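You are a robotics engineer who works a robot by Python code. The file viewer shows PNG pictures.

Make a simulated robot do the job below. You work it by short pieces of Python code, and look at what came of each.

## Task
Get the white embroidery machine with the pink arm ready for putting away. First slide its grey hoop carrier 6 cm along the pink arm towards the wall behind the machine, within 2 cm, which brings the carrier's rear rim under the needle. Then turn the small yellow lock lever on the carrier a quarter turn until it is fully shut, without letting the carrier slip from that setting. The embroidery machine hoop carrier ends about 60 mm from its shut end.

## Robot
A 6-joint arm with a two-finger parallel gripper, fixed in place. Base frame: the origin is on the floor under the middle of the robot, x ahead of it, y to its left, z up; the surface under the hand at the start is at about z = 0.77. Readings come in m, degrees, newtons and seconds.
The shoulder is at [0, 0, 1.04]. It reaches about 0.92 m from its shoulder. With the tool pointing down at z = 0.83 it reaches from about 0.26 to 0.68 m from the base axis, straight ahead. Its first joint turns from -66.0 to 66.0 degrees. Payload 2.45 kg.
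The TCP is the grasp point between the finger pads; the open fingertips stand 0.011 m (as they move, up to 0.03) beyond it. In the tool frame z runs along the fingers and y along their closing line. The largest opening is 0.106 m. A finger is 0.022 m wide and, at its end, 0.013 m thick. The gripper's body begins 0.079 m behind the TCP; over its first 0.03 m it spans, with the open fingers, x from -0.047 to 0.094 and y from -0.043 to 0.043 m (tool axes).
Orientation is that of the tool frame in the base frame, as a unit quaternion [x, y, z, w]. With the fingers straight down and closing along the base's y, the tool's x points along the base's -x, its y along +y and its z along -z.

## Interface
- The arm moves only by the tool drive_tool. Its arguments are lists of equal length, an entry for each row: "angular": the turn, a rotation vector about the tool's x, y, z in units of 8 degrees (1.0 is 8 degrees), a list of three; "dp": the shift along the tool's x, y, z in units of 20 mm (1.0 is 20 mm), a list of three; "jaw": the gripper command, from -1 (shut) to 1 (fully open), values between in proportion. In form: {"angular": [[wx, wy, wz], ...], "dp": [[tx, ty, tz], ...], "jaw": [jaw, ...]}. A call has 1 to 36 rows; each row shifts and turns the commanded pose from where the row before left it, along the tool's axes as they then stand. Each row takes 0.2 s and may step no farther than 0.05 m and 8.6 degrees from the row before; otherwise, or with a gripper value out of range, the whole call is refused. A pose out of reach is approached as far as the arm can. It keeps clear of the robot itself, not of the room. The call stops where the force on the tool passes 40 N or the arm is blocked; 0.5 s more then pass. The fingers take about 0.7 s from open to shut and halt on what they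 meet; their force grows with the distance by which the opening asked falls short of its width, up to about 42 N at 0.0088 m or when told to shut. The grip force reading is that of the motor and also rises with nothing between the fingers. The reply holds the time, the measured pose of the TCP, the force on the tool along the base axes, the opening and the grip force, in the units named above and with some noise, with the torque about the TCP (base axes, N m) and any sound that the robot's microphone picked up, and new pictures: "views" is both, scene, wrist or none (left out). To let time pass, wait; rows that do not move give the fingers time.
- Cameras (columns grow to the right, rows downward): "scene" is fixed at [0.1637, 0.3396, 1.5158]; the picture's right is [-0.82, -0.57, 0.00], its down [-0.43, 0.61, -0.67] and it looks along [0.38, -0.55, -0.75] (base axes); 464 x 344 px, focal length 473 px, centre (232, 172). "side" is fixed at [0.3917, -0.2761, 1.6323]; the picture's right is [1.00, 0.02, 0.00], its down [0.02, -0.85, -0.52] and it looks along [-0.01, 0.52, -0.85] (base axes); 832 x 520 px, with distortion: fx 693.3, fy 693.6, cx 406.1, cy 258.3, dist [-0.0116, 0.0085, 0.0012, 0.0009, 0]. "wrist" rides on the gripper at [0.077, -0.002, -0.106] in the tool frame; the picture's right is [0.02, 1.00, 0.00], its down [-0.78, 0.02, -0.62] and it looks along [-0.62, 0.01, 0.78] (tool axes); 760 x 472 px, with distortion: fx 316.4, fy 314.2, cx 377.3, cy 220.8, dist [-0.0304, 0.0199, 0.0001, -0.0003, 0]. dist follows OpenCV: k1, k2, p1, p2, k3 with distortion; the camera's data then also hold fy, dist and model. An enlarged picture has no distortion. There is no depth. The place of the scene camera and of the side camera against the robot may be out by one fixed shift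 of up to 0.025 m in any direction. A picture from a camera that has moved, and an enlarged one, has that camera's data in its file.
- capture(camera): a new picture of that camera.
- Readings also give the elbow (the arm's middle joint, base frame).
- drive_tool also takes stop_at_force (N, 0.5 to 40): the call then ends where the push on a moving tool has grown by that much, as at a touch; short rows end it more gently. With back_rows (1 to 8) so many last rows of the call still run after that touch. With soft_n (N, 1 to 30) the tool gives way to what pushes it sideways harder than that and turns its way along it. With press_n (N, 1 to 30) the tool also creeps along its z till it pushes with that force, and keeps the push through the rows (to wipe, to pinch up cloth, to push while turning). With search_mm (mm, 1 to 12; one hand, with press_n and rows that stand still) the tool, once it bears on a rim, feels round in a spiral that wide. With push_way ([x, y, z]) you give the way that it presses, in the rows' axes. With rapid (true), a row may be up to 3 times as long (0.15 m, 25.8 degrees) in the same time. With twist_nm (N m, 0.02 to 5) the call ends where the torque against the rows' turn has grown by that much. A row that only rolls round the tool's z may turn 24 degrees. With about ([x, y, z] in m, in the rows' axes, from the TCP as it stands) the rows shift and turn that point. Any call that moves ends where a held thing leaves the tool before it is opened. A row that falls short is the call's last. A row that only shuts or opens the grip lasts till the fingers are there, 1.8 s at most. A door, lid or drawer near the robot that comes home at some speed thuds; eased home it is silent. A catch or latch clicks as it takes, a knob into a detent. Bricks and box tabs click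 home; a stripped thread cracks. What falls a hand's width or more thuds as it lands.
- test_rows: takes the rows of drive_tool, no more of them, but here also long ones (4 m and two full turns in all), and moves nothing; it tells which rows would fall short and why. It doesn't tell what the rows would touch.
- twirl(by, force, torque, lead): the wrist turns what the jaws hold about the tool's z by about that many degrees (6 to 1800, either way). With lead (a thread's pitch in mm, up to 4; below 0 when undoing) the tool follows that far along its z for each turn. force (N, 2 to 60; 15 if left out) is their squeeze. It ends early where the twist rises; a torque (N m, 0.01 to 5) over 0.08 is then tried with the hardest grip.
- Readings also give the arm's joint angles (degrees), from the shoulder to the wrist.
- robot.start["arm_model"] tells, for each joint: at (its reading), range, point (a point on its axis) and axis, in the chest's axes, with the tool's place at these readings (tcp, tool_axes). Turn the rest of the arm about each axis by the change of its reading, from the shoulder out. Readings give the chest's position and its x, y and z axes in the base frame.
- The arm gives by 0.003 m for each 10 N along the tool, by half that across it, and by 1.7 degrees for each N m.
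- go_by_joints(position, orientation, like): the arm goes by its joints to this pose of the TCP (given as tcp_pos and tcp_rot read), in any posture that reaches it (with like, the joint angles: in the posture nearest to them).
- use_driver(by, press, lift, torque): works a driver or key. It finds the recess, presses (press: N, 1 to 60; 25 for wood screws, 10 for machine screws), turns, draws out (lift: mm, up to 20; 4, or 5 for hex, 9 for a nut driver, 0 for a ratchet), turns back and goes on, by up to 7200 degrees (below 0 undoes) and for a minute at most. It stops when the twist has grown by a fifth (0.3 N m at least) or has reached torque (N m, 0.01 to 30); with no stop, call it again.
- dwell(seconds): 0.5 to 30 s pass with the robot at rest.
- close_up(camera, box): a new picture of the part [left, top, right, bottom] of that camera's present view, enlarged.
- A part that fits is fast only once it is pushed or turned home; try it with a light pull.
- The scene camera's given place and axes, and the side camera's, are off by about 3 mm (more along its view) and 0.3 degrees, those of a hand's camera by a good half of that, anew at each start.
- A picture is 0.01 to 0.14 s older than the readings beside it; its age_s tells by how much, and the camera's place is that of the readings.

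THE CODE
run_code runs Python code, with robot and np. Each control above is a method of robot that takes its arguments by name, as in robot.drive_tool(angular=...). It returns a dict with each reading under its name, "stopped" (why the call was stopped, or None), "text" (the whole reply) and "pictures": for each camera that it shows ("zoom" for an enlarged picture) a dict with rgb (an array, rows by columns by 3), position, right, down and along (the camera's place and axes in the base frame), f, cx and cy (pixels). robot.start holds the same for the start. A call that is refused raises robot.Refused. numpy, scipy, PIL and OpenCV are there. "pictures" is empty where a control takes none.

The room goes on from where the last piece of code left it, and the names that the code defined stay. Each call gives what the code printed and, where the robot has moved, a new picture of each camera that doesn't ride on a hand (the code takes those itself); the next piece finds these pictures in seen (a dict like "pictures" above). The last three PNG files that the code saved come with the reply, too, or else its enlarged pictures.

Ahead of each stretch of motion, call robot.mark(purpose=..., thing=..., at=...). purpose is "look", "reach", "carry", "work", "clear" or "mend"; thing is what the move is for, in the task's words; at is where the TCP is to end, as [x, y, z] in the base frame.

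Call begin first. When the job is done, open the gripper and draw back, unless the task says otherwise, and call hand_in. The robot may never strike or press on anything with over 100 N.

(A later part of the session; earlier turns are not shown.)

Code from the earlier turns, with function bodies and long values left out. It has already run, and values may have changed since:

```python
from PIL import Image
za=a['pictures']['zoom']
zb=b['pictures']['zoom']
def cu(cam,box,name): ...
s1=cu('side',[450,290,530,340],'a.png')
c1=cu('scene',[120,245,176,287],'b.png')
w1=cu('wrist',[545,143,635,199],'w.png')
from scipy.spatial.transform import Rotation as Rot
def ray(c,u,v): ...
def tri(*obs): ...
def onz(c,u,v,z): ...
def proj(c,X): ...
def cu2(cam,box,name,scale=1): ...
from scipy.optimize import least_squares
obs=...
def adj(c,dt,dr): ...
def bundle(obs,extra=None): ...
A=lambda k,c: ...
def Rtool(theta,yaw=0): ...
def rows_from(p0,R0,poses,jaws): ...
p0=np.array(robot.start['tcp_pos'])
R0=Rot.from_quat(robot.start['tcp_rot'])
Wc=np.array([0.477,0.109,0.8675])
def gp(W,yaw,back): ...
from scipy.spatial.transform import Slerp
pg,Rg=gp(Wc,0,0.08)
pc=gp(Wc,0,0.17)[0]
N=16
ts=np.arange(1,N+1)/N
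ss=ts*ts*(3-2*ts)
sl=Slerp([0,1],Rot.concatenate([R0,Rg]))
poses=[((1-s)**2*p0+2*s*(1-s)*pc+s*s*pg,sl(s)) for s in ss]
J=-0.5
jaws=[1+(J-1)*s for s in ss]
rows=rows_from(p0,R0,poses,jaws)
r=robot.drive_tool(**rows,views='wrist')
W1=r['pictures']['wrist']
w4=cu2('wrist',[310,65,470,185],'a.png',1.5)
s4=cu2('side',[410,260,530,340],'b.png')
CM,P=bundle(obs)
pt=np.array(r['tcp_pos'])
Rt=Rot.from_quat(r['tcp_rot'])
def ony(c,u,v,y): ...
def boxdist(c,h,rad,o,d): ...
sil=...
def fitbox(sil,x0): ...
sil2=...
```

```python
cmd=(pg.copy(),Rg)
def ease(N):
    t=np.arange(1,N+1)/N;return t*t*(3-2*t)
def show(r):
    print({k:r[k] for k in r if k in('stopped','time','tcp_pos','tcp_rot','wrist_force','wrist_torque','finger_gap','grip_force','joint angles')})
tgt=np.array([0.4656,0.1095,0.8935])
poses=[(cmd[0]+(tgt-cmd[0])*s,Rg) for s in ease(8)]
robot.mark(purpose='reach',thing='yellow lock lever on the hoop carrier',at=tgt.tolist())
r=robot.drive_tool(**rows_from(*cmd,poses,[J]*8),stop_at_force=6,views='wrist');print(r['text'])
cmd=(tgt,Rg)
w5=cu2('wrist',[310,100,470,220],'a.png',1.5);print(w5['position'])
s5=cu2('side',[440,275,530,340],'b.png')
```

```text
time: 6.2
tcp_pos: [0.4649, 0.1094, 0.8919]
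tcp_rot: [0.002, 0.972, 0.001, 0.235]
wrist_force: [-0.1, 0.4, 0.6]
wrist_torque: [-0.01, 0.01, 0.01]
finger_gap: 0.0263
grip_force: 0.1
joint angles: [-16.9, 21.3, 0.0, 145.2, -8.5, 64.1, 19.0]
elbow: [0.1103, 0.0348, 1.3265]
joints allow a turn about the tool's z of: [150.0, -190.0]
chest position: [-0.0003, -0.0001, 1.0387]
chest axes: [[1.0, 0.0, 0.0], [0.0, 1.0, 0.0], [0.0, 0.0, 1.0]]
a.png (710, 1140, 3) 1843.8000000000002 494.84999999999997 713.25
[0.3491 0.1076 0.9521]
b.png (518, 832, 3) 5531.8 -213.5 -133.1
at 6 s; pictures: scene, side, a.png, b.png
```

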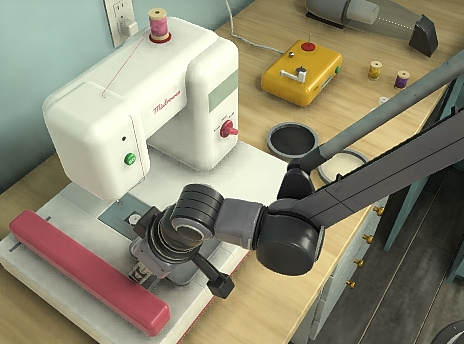

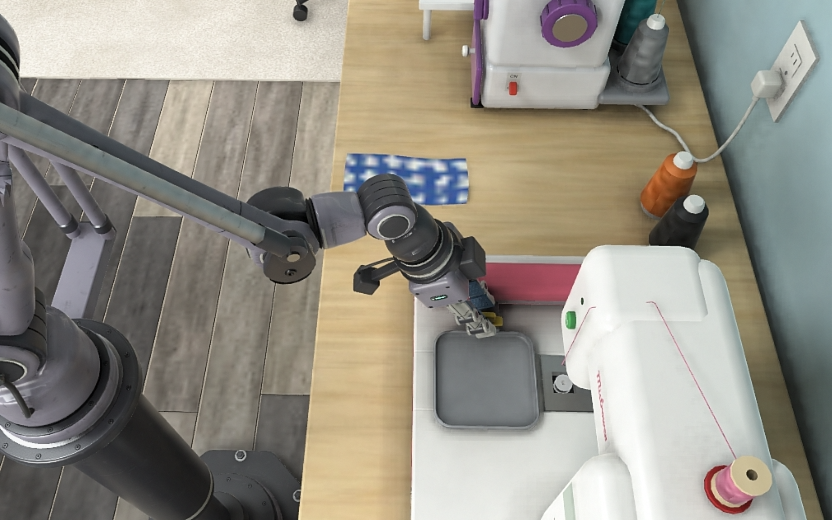

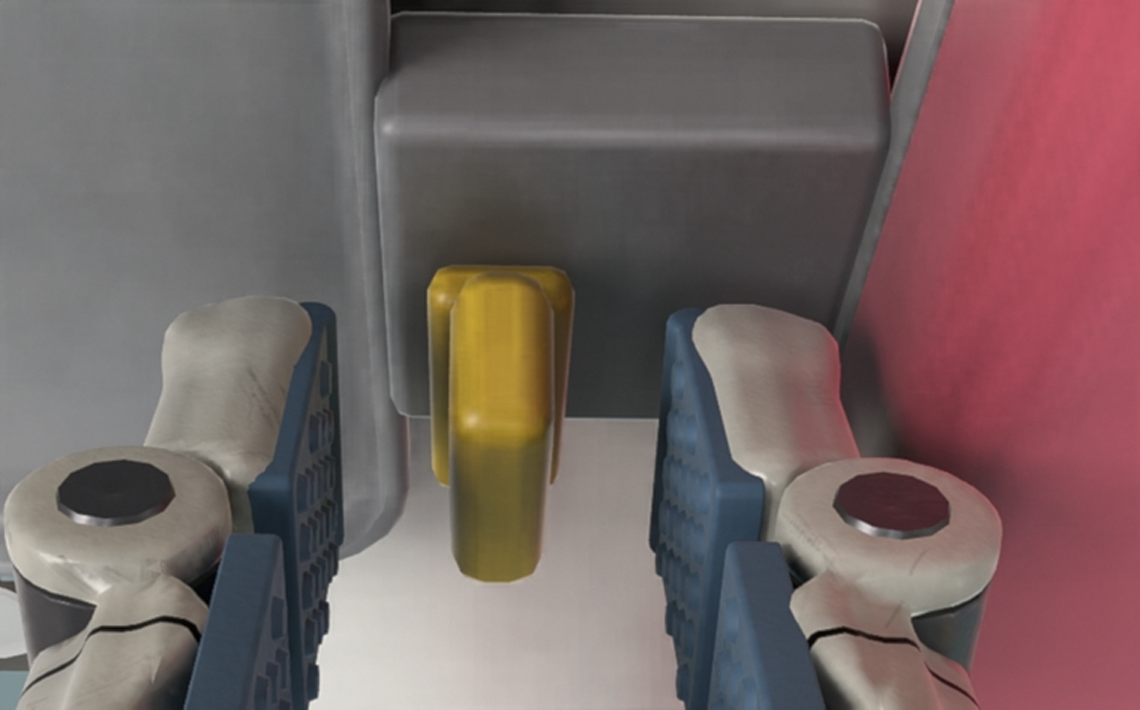

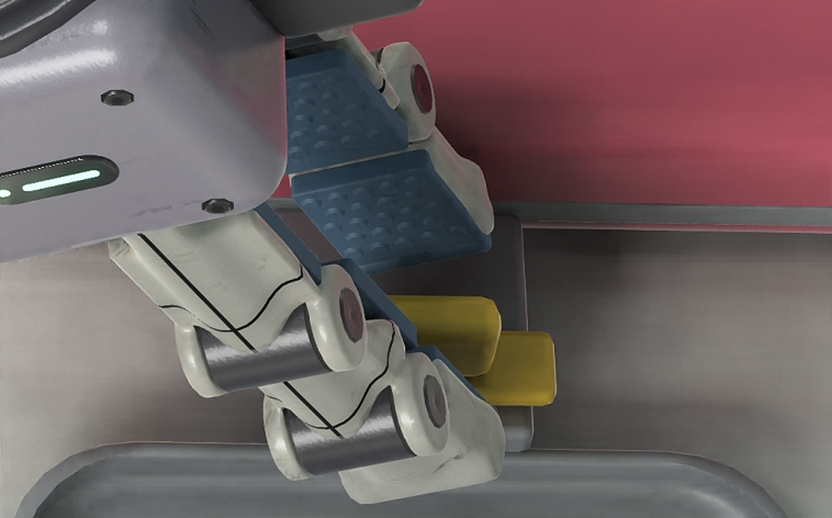

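```python
for n,(u,v) in {'hi':(487,249),'lo':(360,275),'upL':(296,195),'upR':(420,165)}.items(): print(n,ony(A('s',s5),u,v,0.1104+0.0133))
print('lo by wrist',tri((A('s',s5),360,275),(A('w',w5),670,314)))
print('hi by wrist',tri((A('s',s5),487,249),(A('w',w5),658,440)))
for n,X in {'wing bottom front':[0.467,0.1104,0.8605],'wing top back':[0.4895,0.1104,0.8757],'brk':P['brk'],'brkBL':P['brkBL']}.items(): print(n,proj(A('w',w5),X))
```

```text
hi [0.49   0.1237 0.871 ]
lo [0.4714 0.1237 0.8615]
upL [0.4594 0.1237 0.8872]
upR [0.4771 0.1237 0.8974]
lo by wrist (array([0.4713, 0.1233, 0.8618]), [0.0003, 0.0003])
hi by wrist (array([0.4905, 0.1258, 0.8625]), [0.0022, 0.0022])
wing bottom front [514.36596327 267.63368943]
wing top back [508.02910373 574.67473254]
brk [400.53363    115.98243551]
brkBL [813.90290211 410.75855935]
at 6 s; pictures: none, as the robot has not moved
```

```python
G=-0.97
r=robot.drive_tool(angular=[[0,0,0]],dp=[[0,0,0]],jaw=[G],views='wrist');print(r['text'])
w6=cu2('wrist',[310,100,470,220],'a.png',1.5);print(w6['position'])
s6=cu2('side',[440,275,530,340],'b.png')
```

```text
time: 6.8
tcp_pos: [0.4649, 0.1094, 0.8918]
tcp_rot: [0.002, 0.972, 0.002, 0.235]
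wrist_force: [0.4, 0.7, -0.4]
mean force: [0.12, -0.07, -0.19]
wrist_torque: [0.01, -0.04, -0.05]
finger_gap: 0.0078
grip_force: 42.1
joint angles: [-16.8, 21.4, 0.0, 145.2, -8.4, 64.1, 19.0]
elbow: [0.1103, 0.0348, 1.3265]
joints allow a turn about the tool's z of: [150.0, -190.0]
chest position: [-0.0003, -0.0001, 1.0387]
chest axes: [[1.0, 0.0, 0.0], [0.0, 1.0, 0.0], [0.0, 0.0, 1.0]]
a.png (710, 1140, 3) 1843.8000000000002 494.84999999999997 713.25
[0.3492 0.1075 0.952 ]
b.png (518, 832, 3) 5531.8 -213.5 -133.1
at 7 s; pictures: scene, side, a.png, b.png
```

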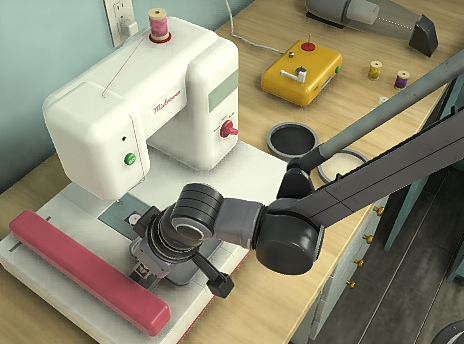

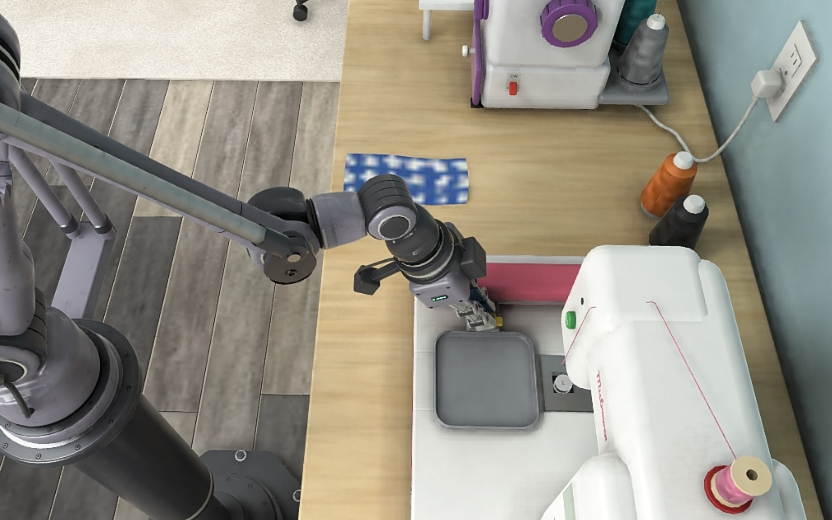

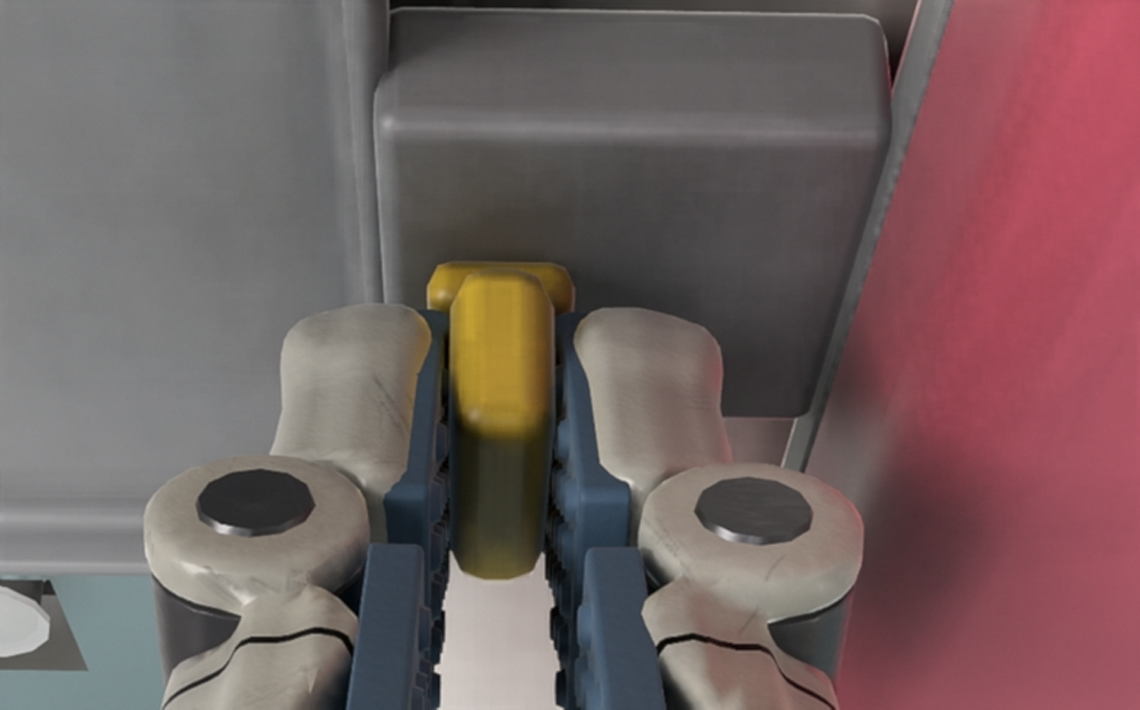

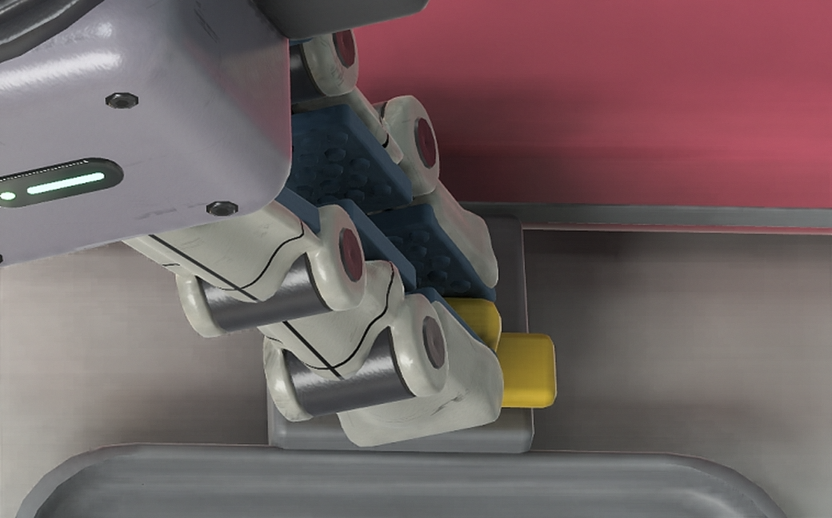

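```python
tgt=cmd[0]+np.array([0.0605,0.0002,0])
poses=[(cmd[0]+(tgt-cmd[0])*s,Rg) for s in ease(12)]
robot.mark(purpose='work',thing='grey hoop carrier',at=tgt.tolist())
r=robot.drive_tool(**rows_from(*cmd,poses,[G]*12),stop_at_force=15,views='wrist');print(r['text'])
cmd=(tgt,Rg)
w7=cu2('wrist',[310,100,470,220],'a.png',1.5);print(w7['position'])
s7=cu2('side',[410,250,610,450],'b.png')
Image.fromarray(r['pictures']['wrist']['rgb']).save('w.png')
```

```text
time: 9.9
tcp_pos: [0.5274, 0.1099, 0.8934]
tcp_rot: [0.002, 0.972, 0.002, 0.235]
wrist_force: [0.8, -0.1, 0.3]
wrist_torque: [0.01, 0.05, 0.02]
finger_gap: 0.0078
grip_force: 42.0
joint angles: [-14.5, 28.8, 0.0, 139.6, -7.3, 63.8, 16.4]
elbow: [0.146, 0.0374, 1.3148]
joints allow a turn about the tool's z of: [150.0, -180.0]
chest position: [-0.0003, -0.0001, 1.0387]
chest axes: [[1.0, 0.0, 0.0], [0.0, 1.0, 0.0], [0.0, 0.0, 1.0]]
a.png (710, 1140, 3) 1843.8000000000002 494.84999999999997 713.25
[0.4101 0.1079 0.9524]
b.png (518, 832, 3) 1797.5 146.5 21.5
at 10 s; pictures: scene, side, a.png, b.png, w.png
```

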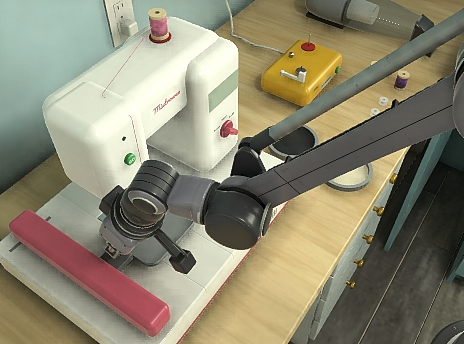

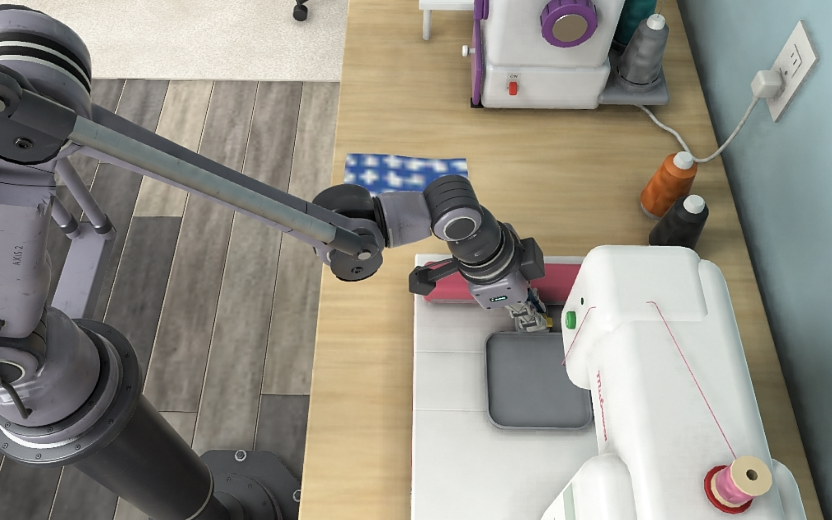

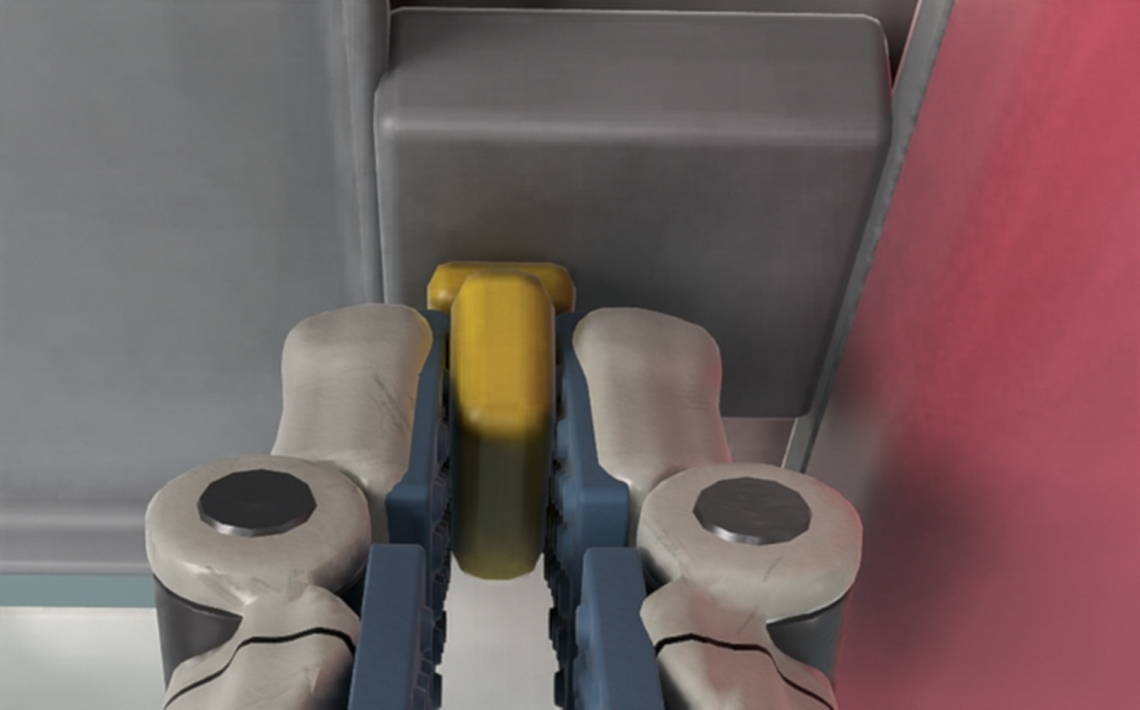

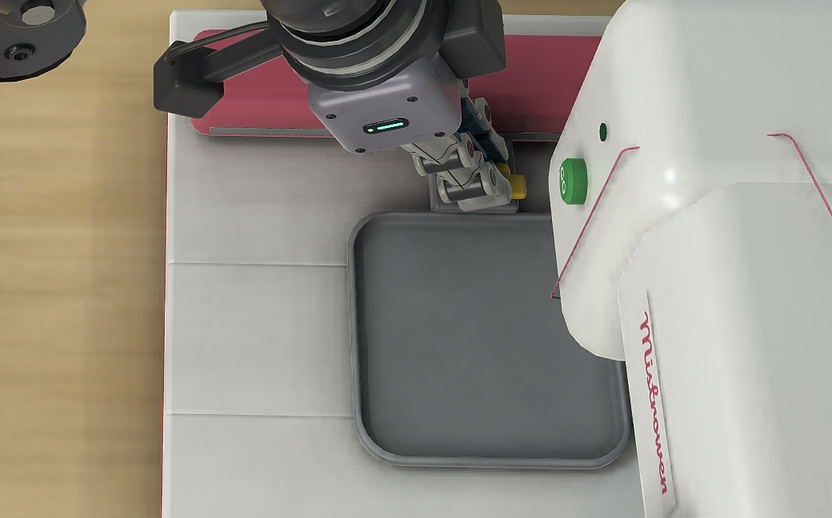

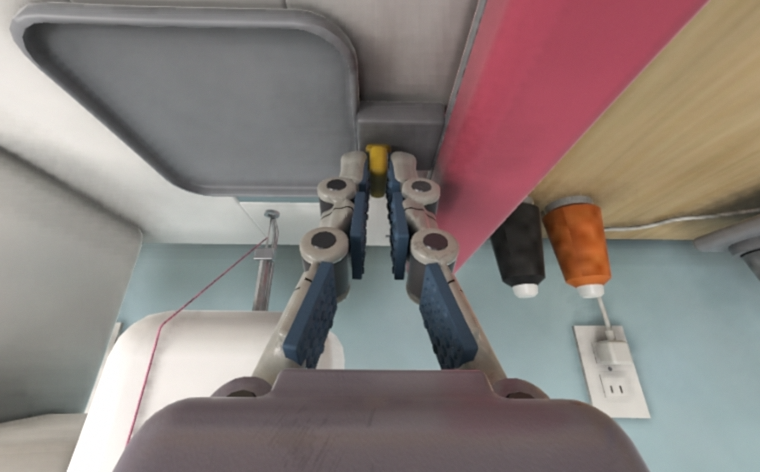

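```python
print('slide',onz(A('s',s7),353,340,0.845)-onz(A('s',za),221,340,0.845))
piv=cmd[0]+np.array([0.0112,0,-0.0235]);base=cmd
def turned(a):
    Z=Rot.from_euler('z',-a,degrees=True);return piv+Z.apply(base[0]-piv),Z*base[1]
angs=np.cumsum([0.5,0.8,1,1.2,1.5,2,3,4,5,5,5,5,5,4,2])
robot.mark(purpose='work',thing='yellow lock lever',at=turned(90)[0].tolist())
r=robot.drive_tool(**rows_from(*cmd,[turned(a) for a in angs],[G]*len(angs)),twist_nm=0.3,views='wrist');print(r['text'])
def yaw(r): return np.degrees((Rot.from_quat(r['tcp_rot'])*Rg.inv()).as_rotvec())
print(angs[-1],yaw(r),turned(angs[-1])[0])
cmd=turned(angs[-1])
w8=cu2('wrist',[300,90,470,220],'a.png',1.5)
s8=cu2('side',[410,250,610,450],'b.png')
```

```text
slide [0.0606 0.0014 0.    ]
time: 13.8
tcp_pos: [0.5296, 0.1178, 0.8942]
tcp_rot: [0.373, 0.897, -0.089, 0.218]
wrist_force: [0.3, -0.5, -4.8]
wrist_torque: [0.0, 0.05, 0.01]
finger_gap: 0.0078
grip_force: 42.1
joint angles: [-22.7, 36.3, 0.0, 133.2, -25.4, 80.0, 70.2]
elbow: [0.1685, 0.0714, 1.2888]
joints allow a turn about the tool's z of: [100.0, -240.0]
chest position: [-0.0002, -0.0001, 1.0387]
chest axes: [[1.0, 0.0, -0.0001], [0.0, 1.0, 0.0], [0.0001, 0.0, 1.0]]
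45.0 [  0.06285094  -0.30309658 -45.11716167] [0.5293804 0.1176196 0.8935   ]
a.png (710, 1140, 3) 1700.8500000000001 527.8499999999999 712.95
b.png (518, 832, 3) 1797.5 146.5 21.5
at 14 s; pictures: scene, side, a.png, b.png
```

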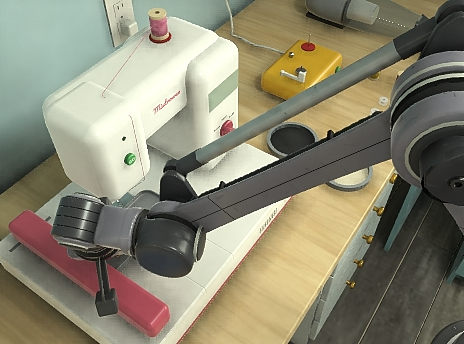

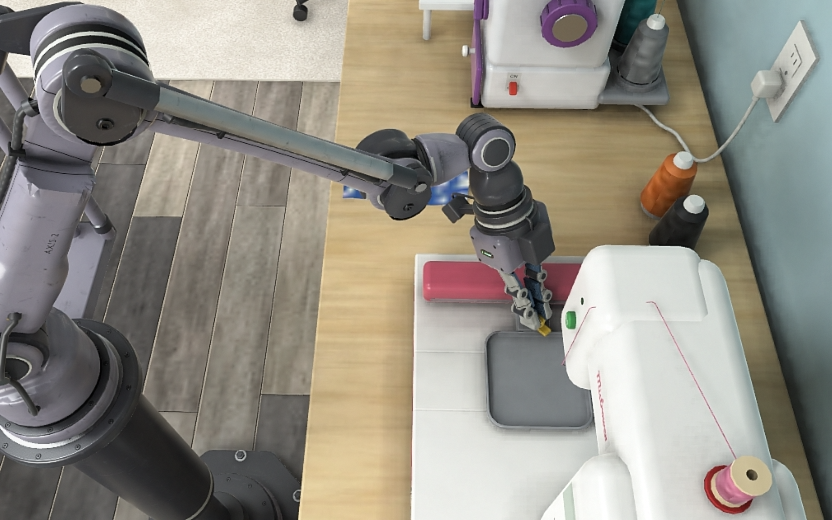

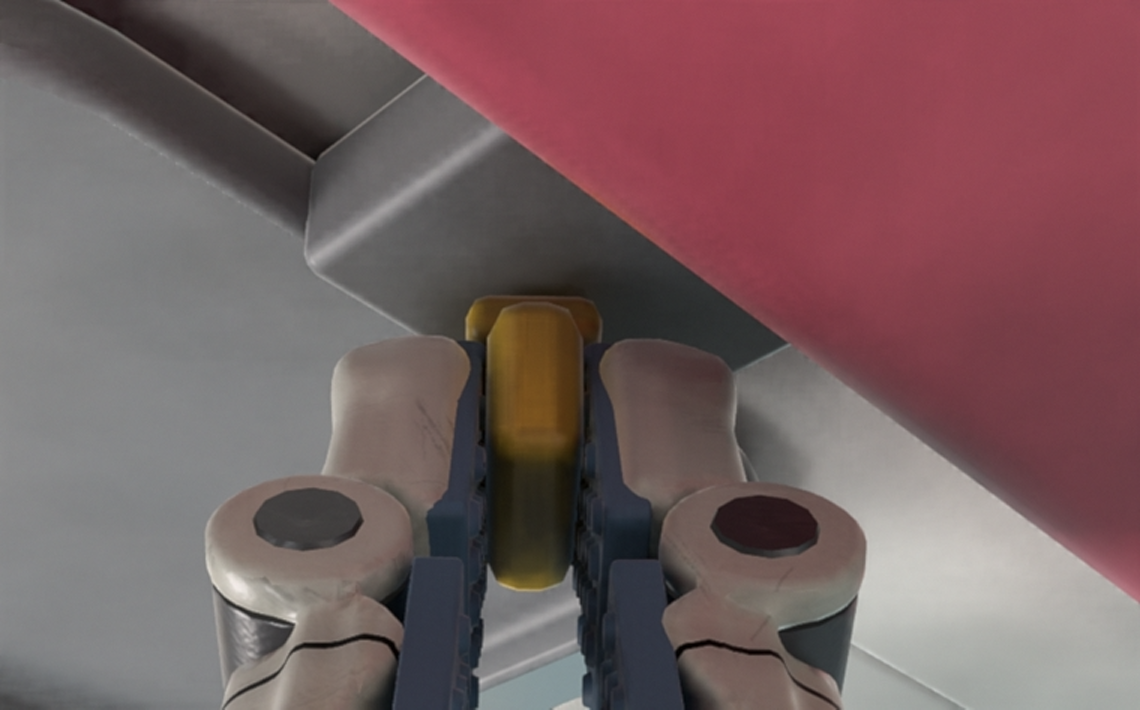

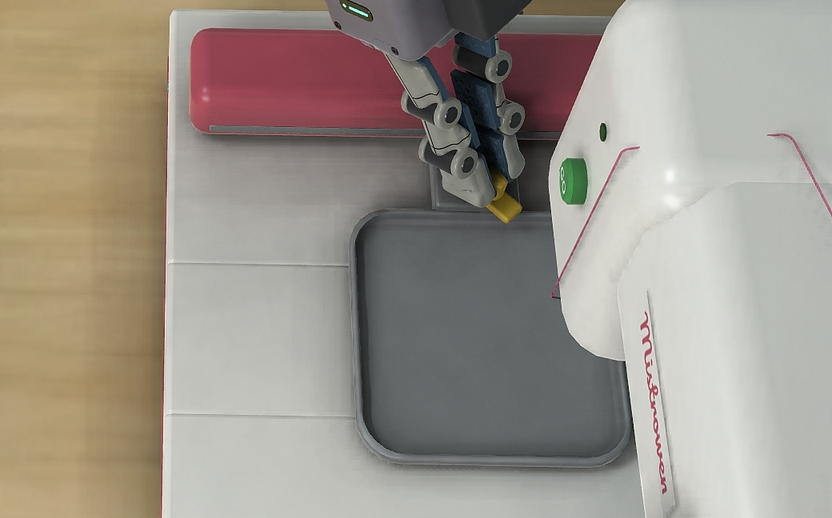

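```python
piv2=piv+np.array([-0.0017,0.0003,0])
def turned2(a):
    Z=Rot.from_euler('z',-a,degrees=True);s=min(1,(a-45)/30)
    p=(1-s)*turned(a)[0]+s*(piv2+Z.apply(base[0]-piv2)+[0,0,-0.0012])
    return p,Z*base[1]
angs=45+np.cumsum([2,4,5,5,5,5,5,4,3,2,1.5,1.2,1,0.8,0.8,0.8,0.8,0.8,0.8,0.8])
r=robot.drive_tool(**rows_from(*cmd,[turned2(a) for a in angs],[G]*len(angs)),twist_nm=0.3,views='wrist');print(r['text'])
print(angs[-1],yaw(r),turned2(angs[-1])[0])
w9=cu2('wrist',[300,90,470,220],'a.png',1.5)
s9=cu2('side',[410,250,610,450],'b.png')
```

```text
time: 17.7
tcp_pos: [0.5357, 0.119, 0.8942]
tcp_rot: [0.689, 0.686, -0.168, 0.164]
wrist_force: [-0.1, -0.8, 0.4]
wrist_torque: [0.0, 0.02, 0.01]
finger_gap: 0.0078
grip_force: 41.5
joint angles: [-22.6, 49.0, 0.0, 121.5, -25.3, 100.3, 110.5]
elbow: [0.2184, 0.0924, 1.2464]
joints allow a turn about the tool's z of: [60.0, -280.0]
chest position: [-0.0003, -0.0001, 1.0387]
chest axes: [[1.0, 0.0, 0.0], [0.0, 1.0, 0.0], [0.0, 0.0, 1.0]]
stopped in row 18: the torque grew by the amount asked; the commanded pose is now the measured one
94.29999999999998 [-3.20185922e-01  8.59400631e-02 -9.03117427e+01] [0.53601314 0.11949575 0.8923    ]
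a.png (710, 1140, 3) 1700.8500000000001 527.8499999999999 712.95
b.png (518, 832, 3) 1797.5 146.5 21.5
at 18 s; pictures: scene, side, a.png, b.png
```

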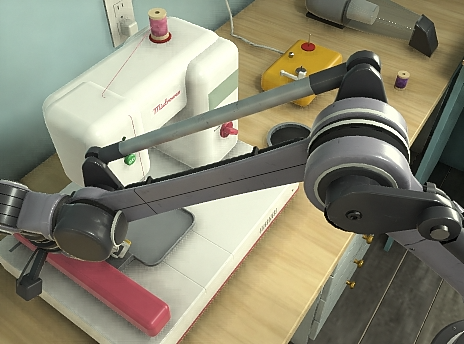

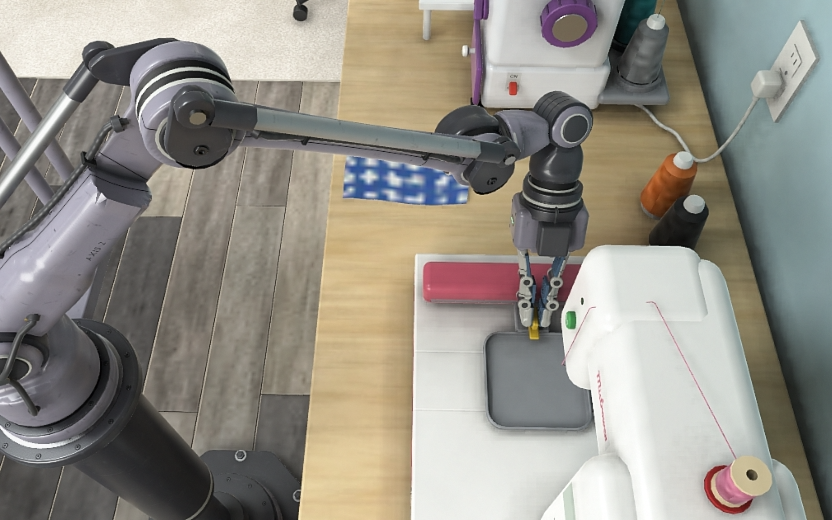

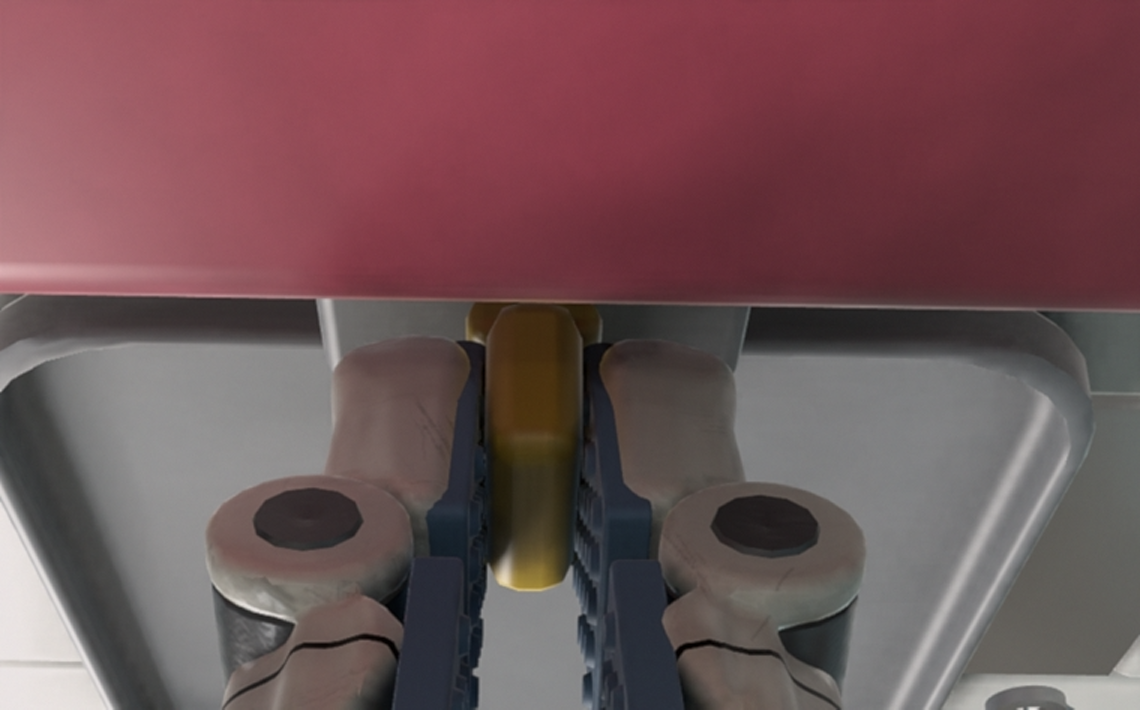

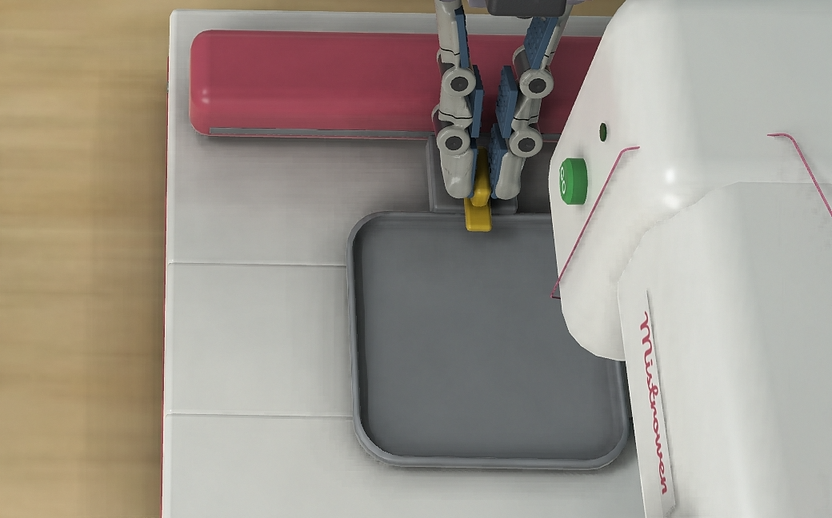

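```python
pe=np.array(r['tcp_pos']);Re=Rot.from_quat(r['tcp_rot'])
pc=pe-Re.apply([0,0,0.11]);pf=np.array([0.45,0.18,1.03])
ss=ease(11)
poses=[(pe,Re)]+[((1-s)**3*pe+3*s*(1-s)**2*(pe+0.6*(pc-pe))+3*s*s*(1-s)*pc+s**3*pf,Re) for s in ss]
jaws=[J]+[J+(1-J)*np.clip((s-0.3)/0.65,0,1) for s in ss]
rows=rows_from(pe,Re,poses,jaws)
t=robot.test_rows(**rows)['text'];print(t)
if 'every row' in t:
    robot.mark(purpose='clear',thing='yellow lock lever',at=pf.tolist())
    r=robot.drive_tool(**rows,views='wrist');print(r['text'])
    s10=cu2('side',[410,250,610,450],'a.png')
    s11=cu2('side',[495,295,575,345],'b.png')
    Image.fromarray(r['pictures']['wrist']['rgb']).save('w.png')
```

```text
every row is in reach
time: 21.3
tcp_pos: [0.4493, 0.1803, 1.0284]
tcp_rot: [0.689, 0.686, -0.167, 0.164]
wrist_force: [0.5, 1.0, 0.5]
wrist_torque: [-0.01, -0.01, 0.03]
finger_gap: 0.1058
grip_force: 0.1
joint angles: [-32.2, 30.0, 0.0, 106.5, -23.3, 104.2, 119.5]
elbow: [0.1329, 0.0833, 1.3117]
joints allow a turn about the tool's z of: [50.0, -290.0]
chest position: [-0.0003, -0.0001, 1.0387]
chest axes: [[1.0, 0.0, 0.0], [0.0, 1.0, 0.0], [0.0, 0.0, 1.0]]
a.png (518, 832, 3) 1797.5 146.5 21.5
b.png (518, 832, 3) 7195.8 -921.6 -380.6
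at 21 s; pictures: scene, side, a.png, b.png, w.png
```

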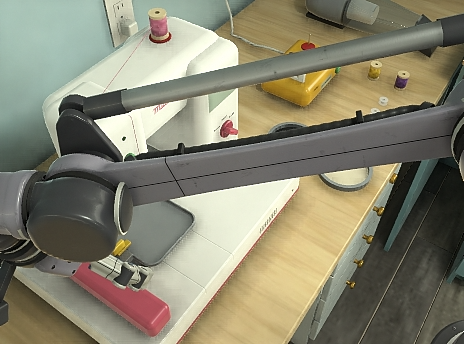

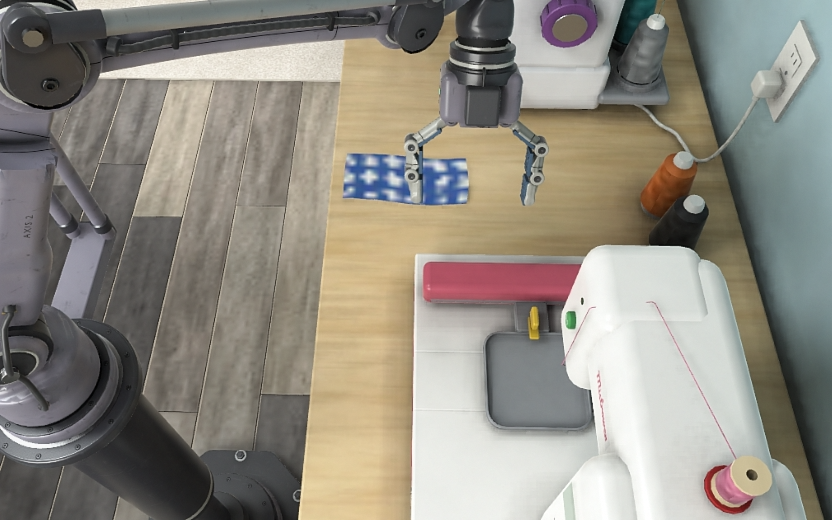

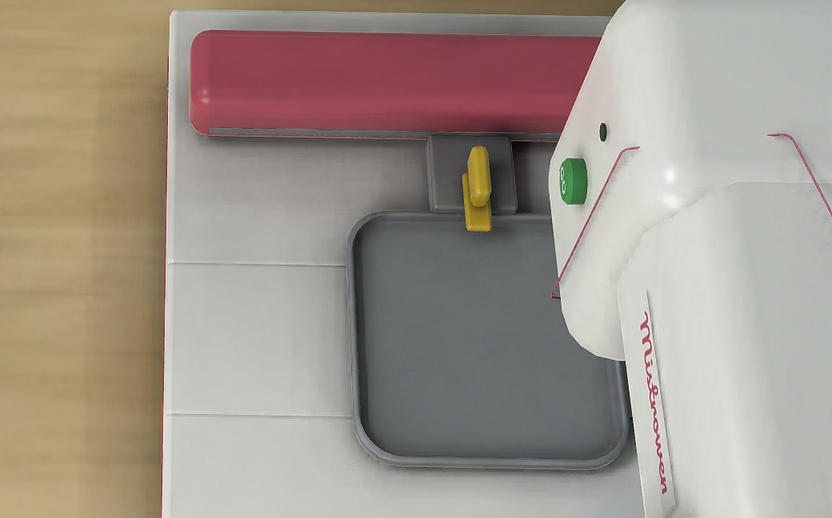

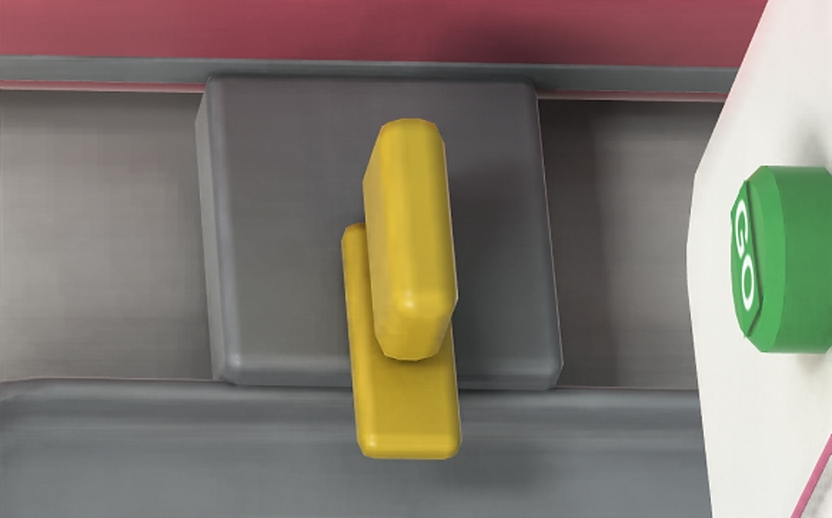

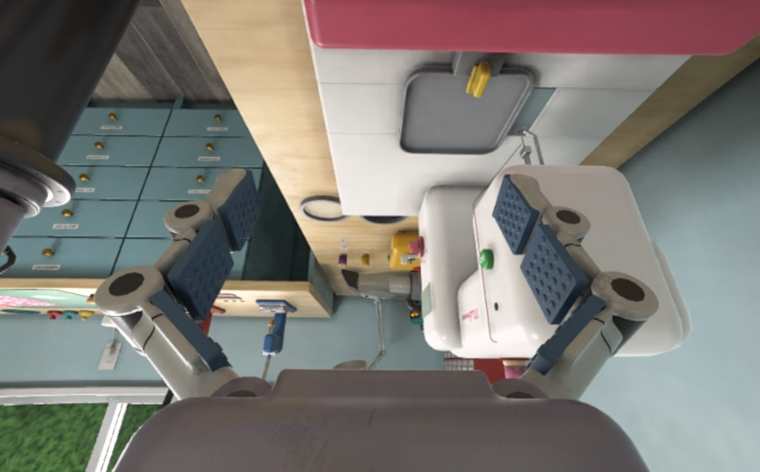

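```python
print('slide',onz(A('s',s11),230,364,0.853)-onz(A('s',s1),185,407,0.853))
d=onz(A('s',s11),357,440,0.858)-onz(A('s',s11),342,245,0.858);print('lever',np.degrees(np.arctan2(d[1],d[0])))
w11=cu2('wrist',[440,40,580,180],'w.png')
print('needle foot',tri((A('w',r['pictures']['wrist']),524,132),(A('c',zb),109,57)),'rear rim',onz(A('s',s10),628,420,0.845))
```

```text
slide [0.0606 0.0003 0.    ]
lever -90.0
w.png (473, 760, 3) 1044.5 -62.5 608.5
needle foot (array([0.6017, 0.0419, 0.8641]), [0.0013, 0.0013]) rear rim [0.6012 0.0015 0.845 ]
at 21 s; pictures: w.png
```

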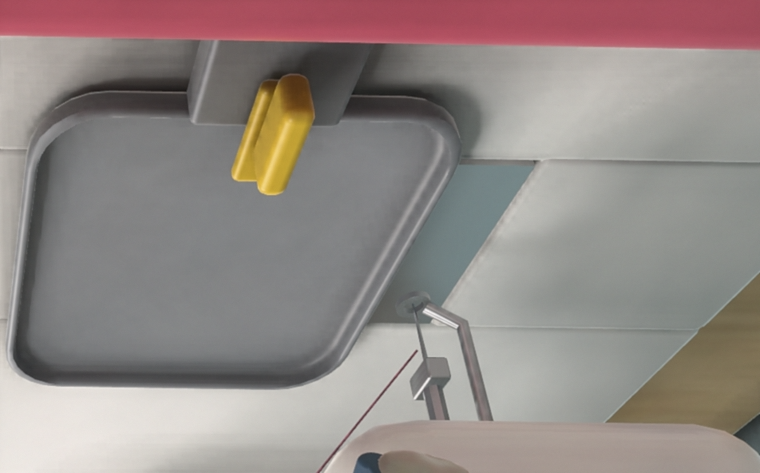

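Request:
hand_in()

```text
Handed in.
```

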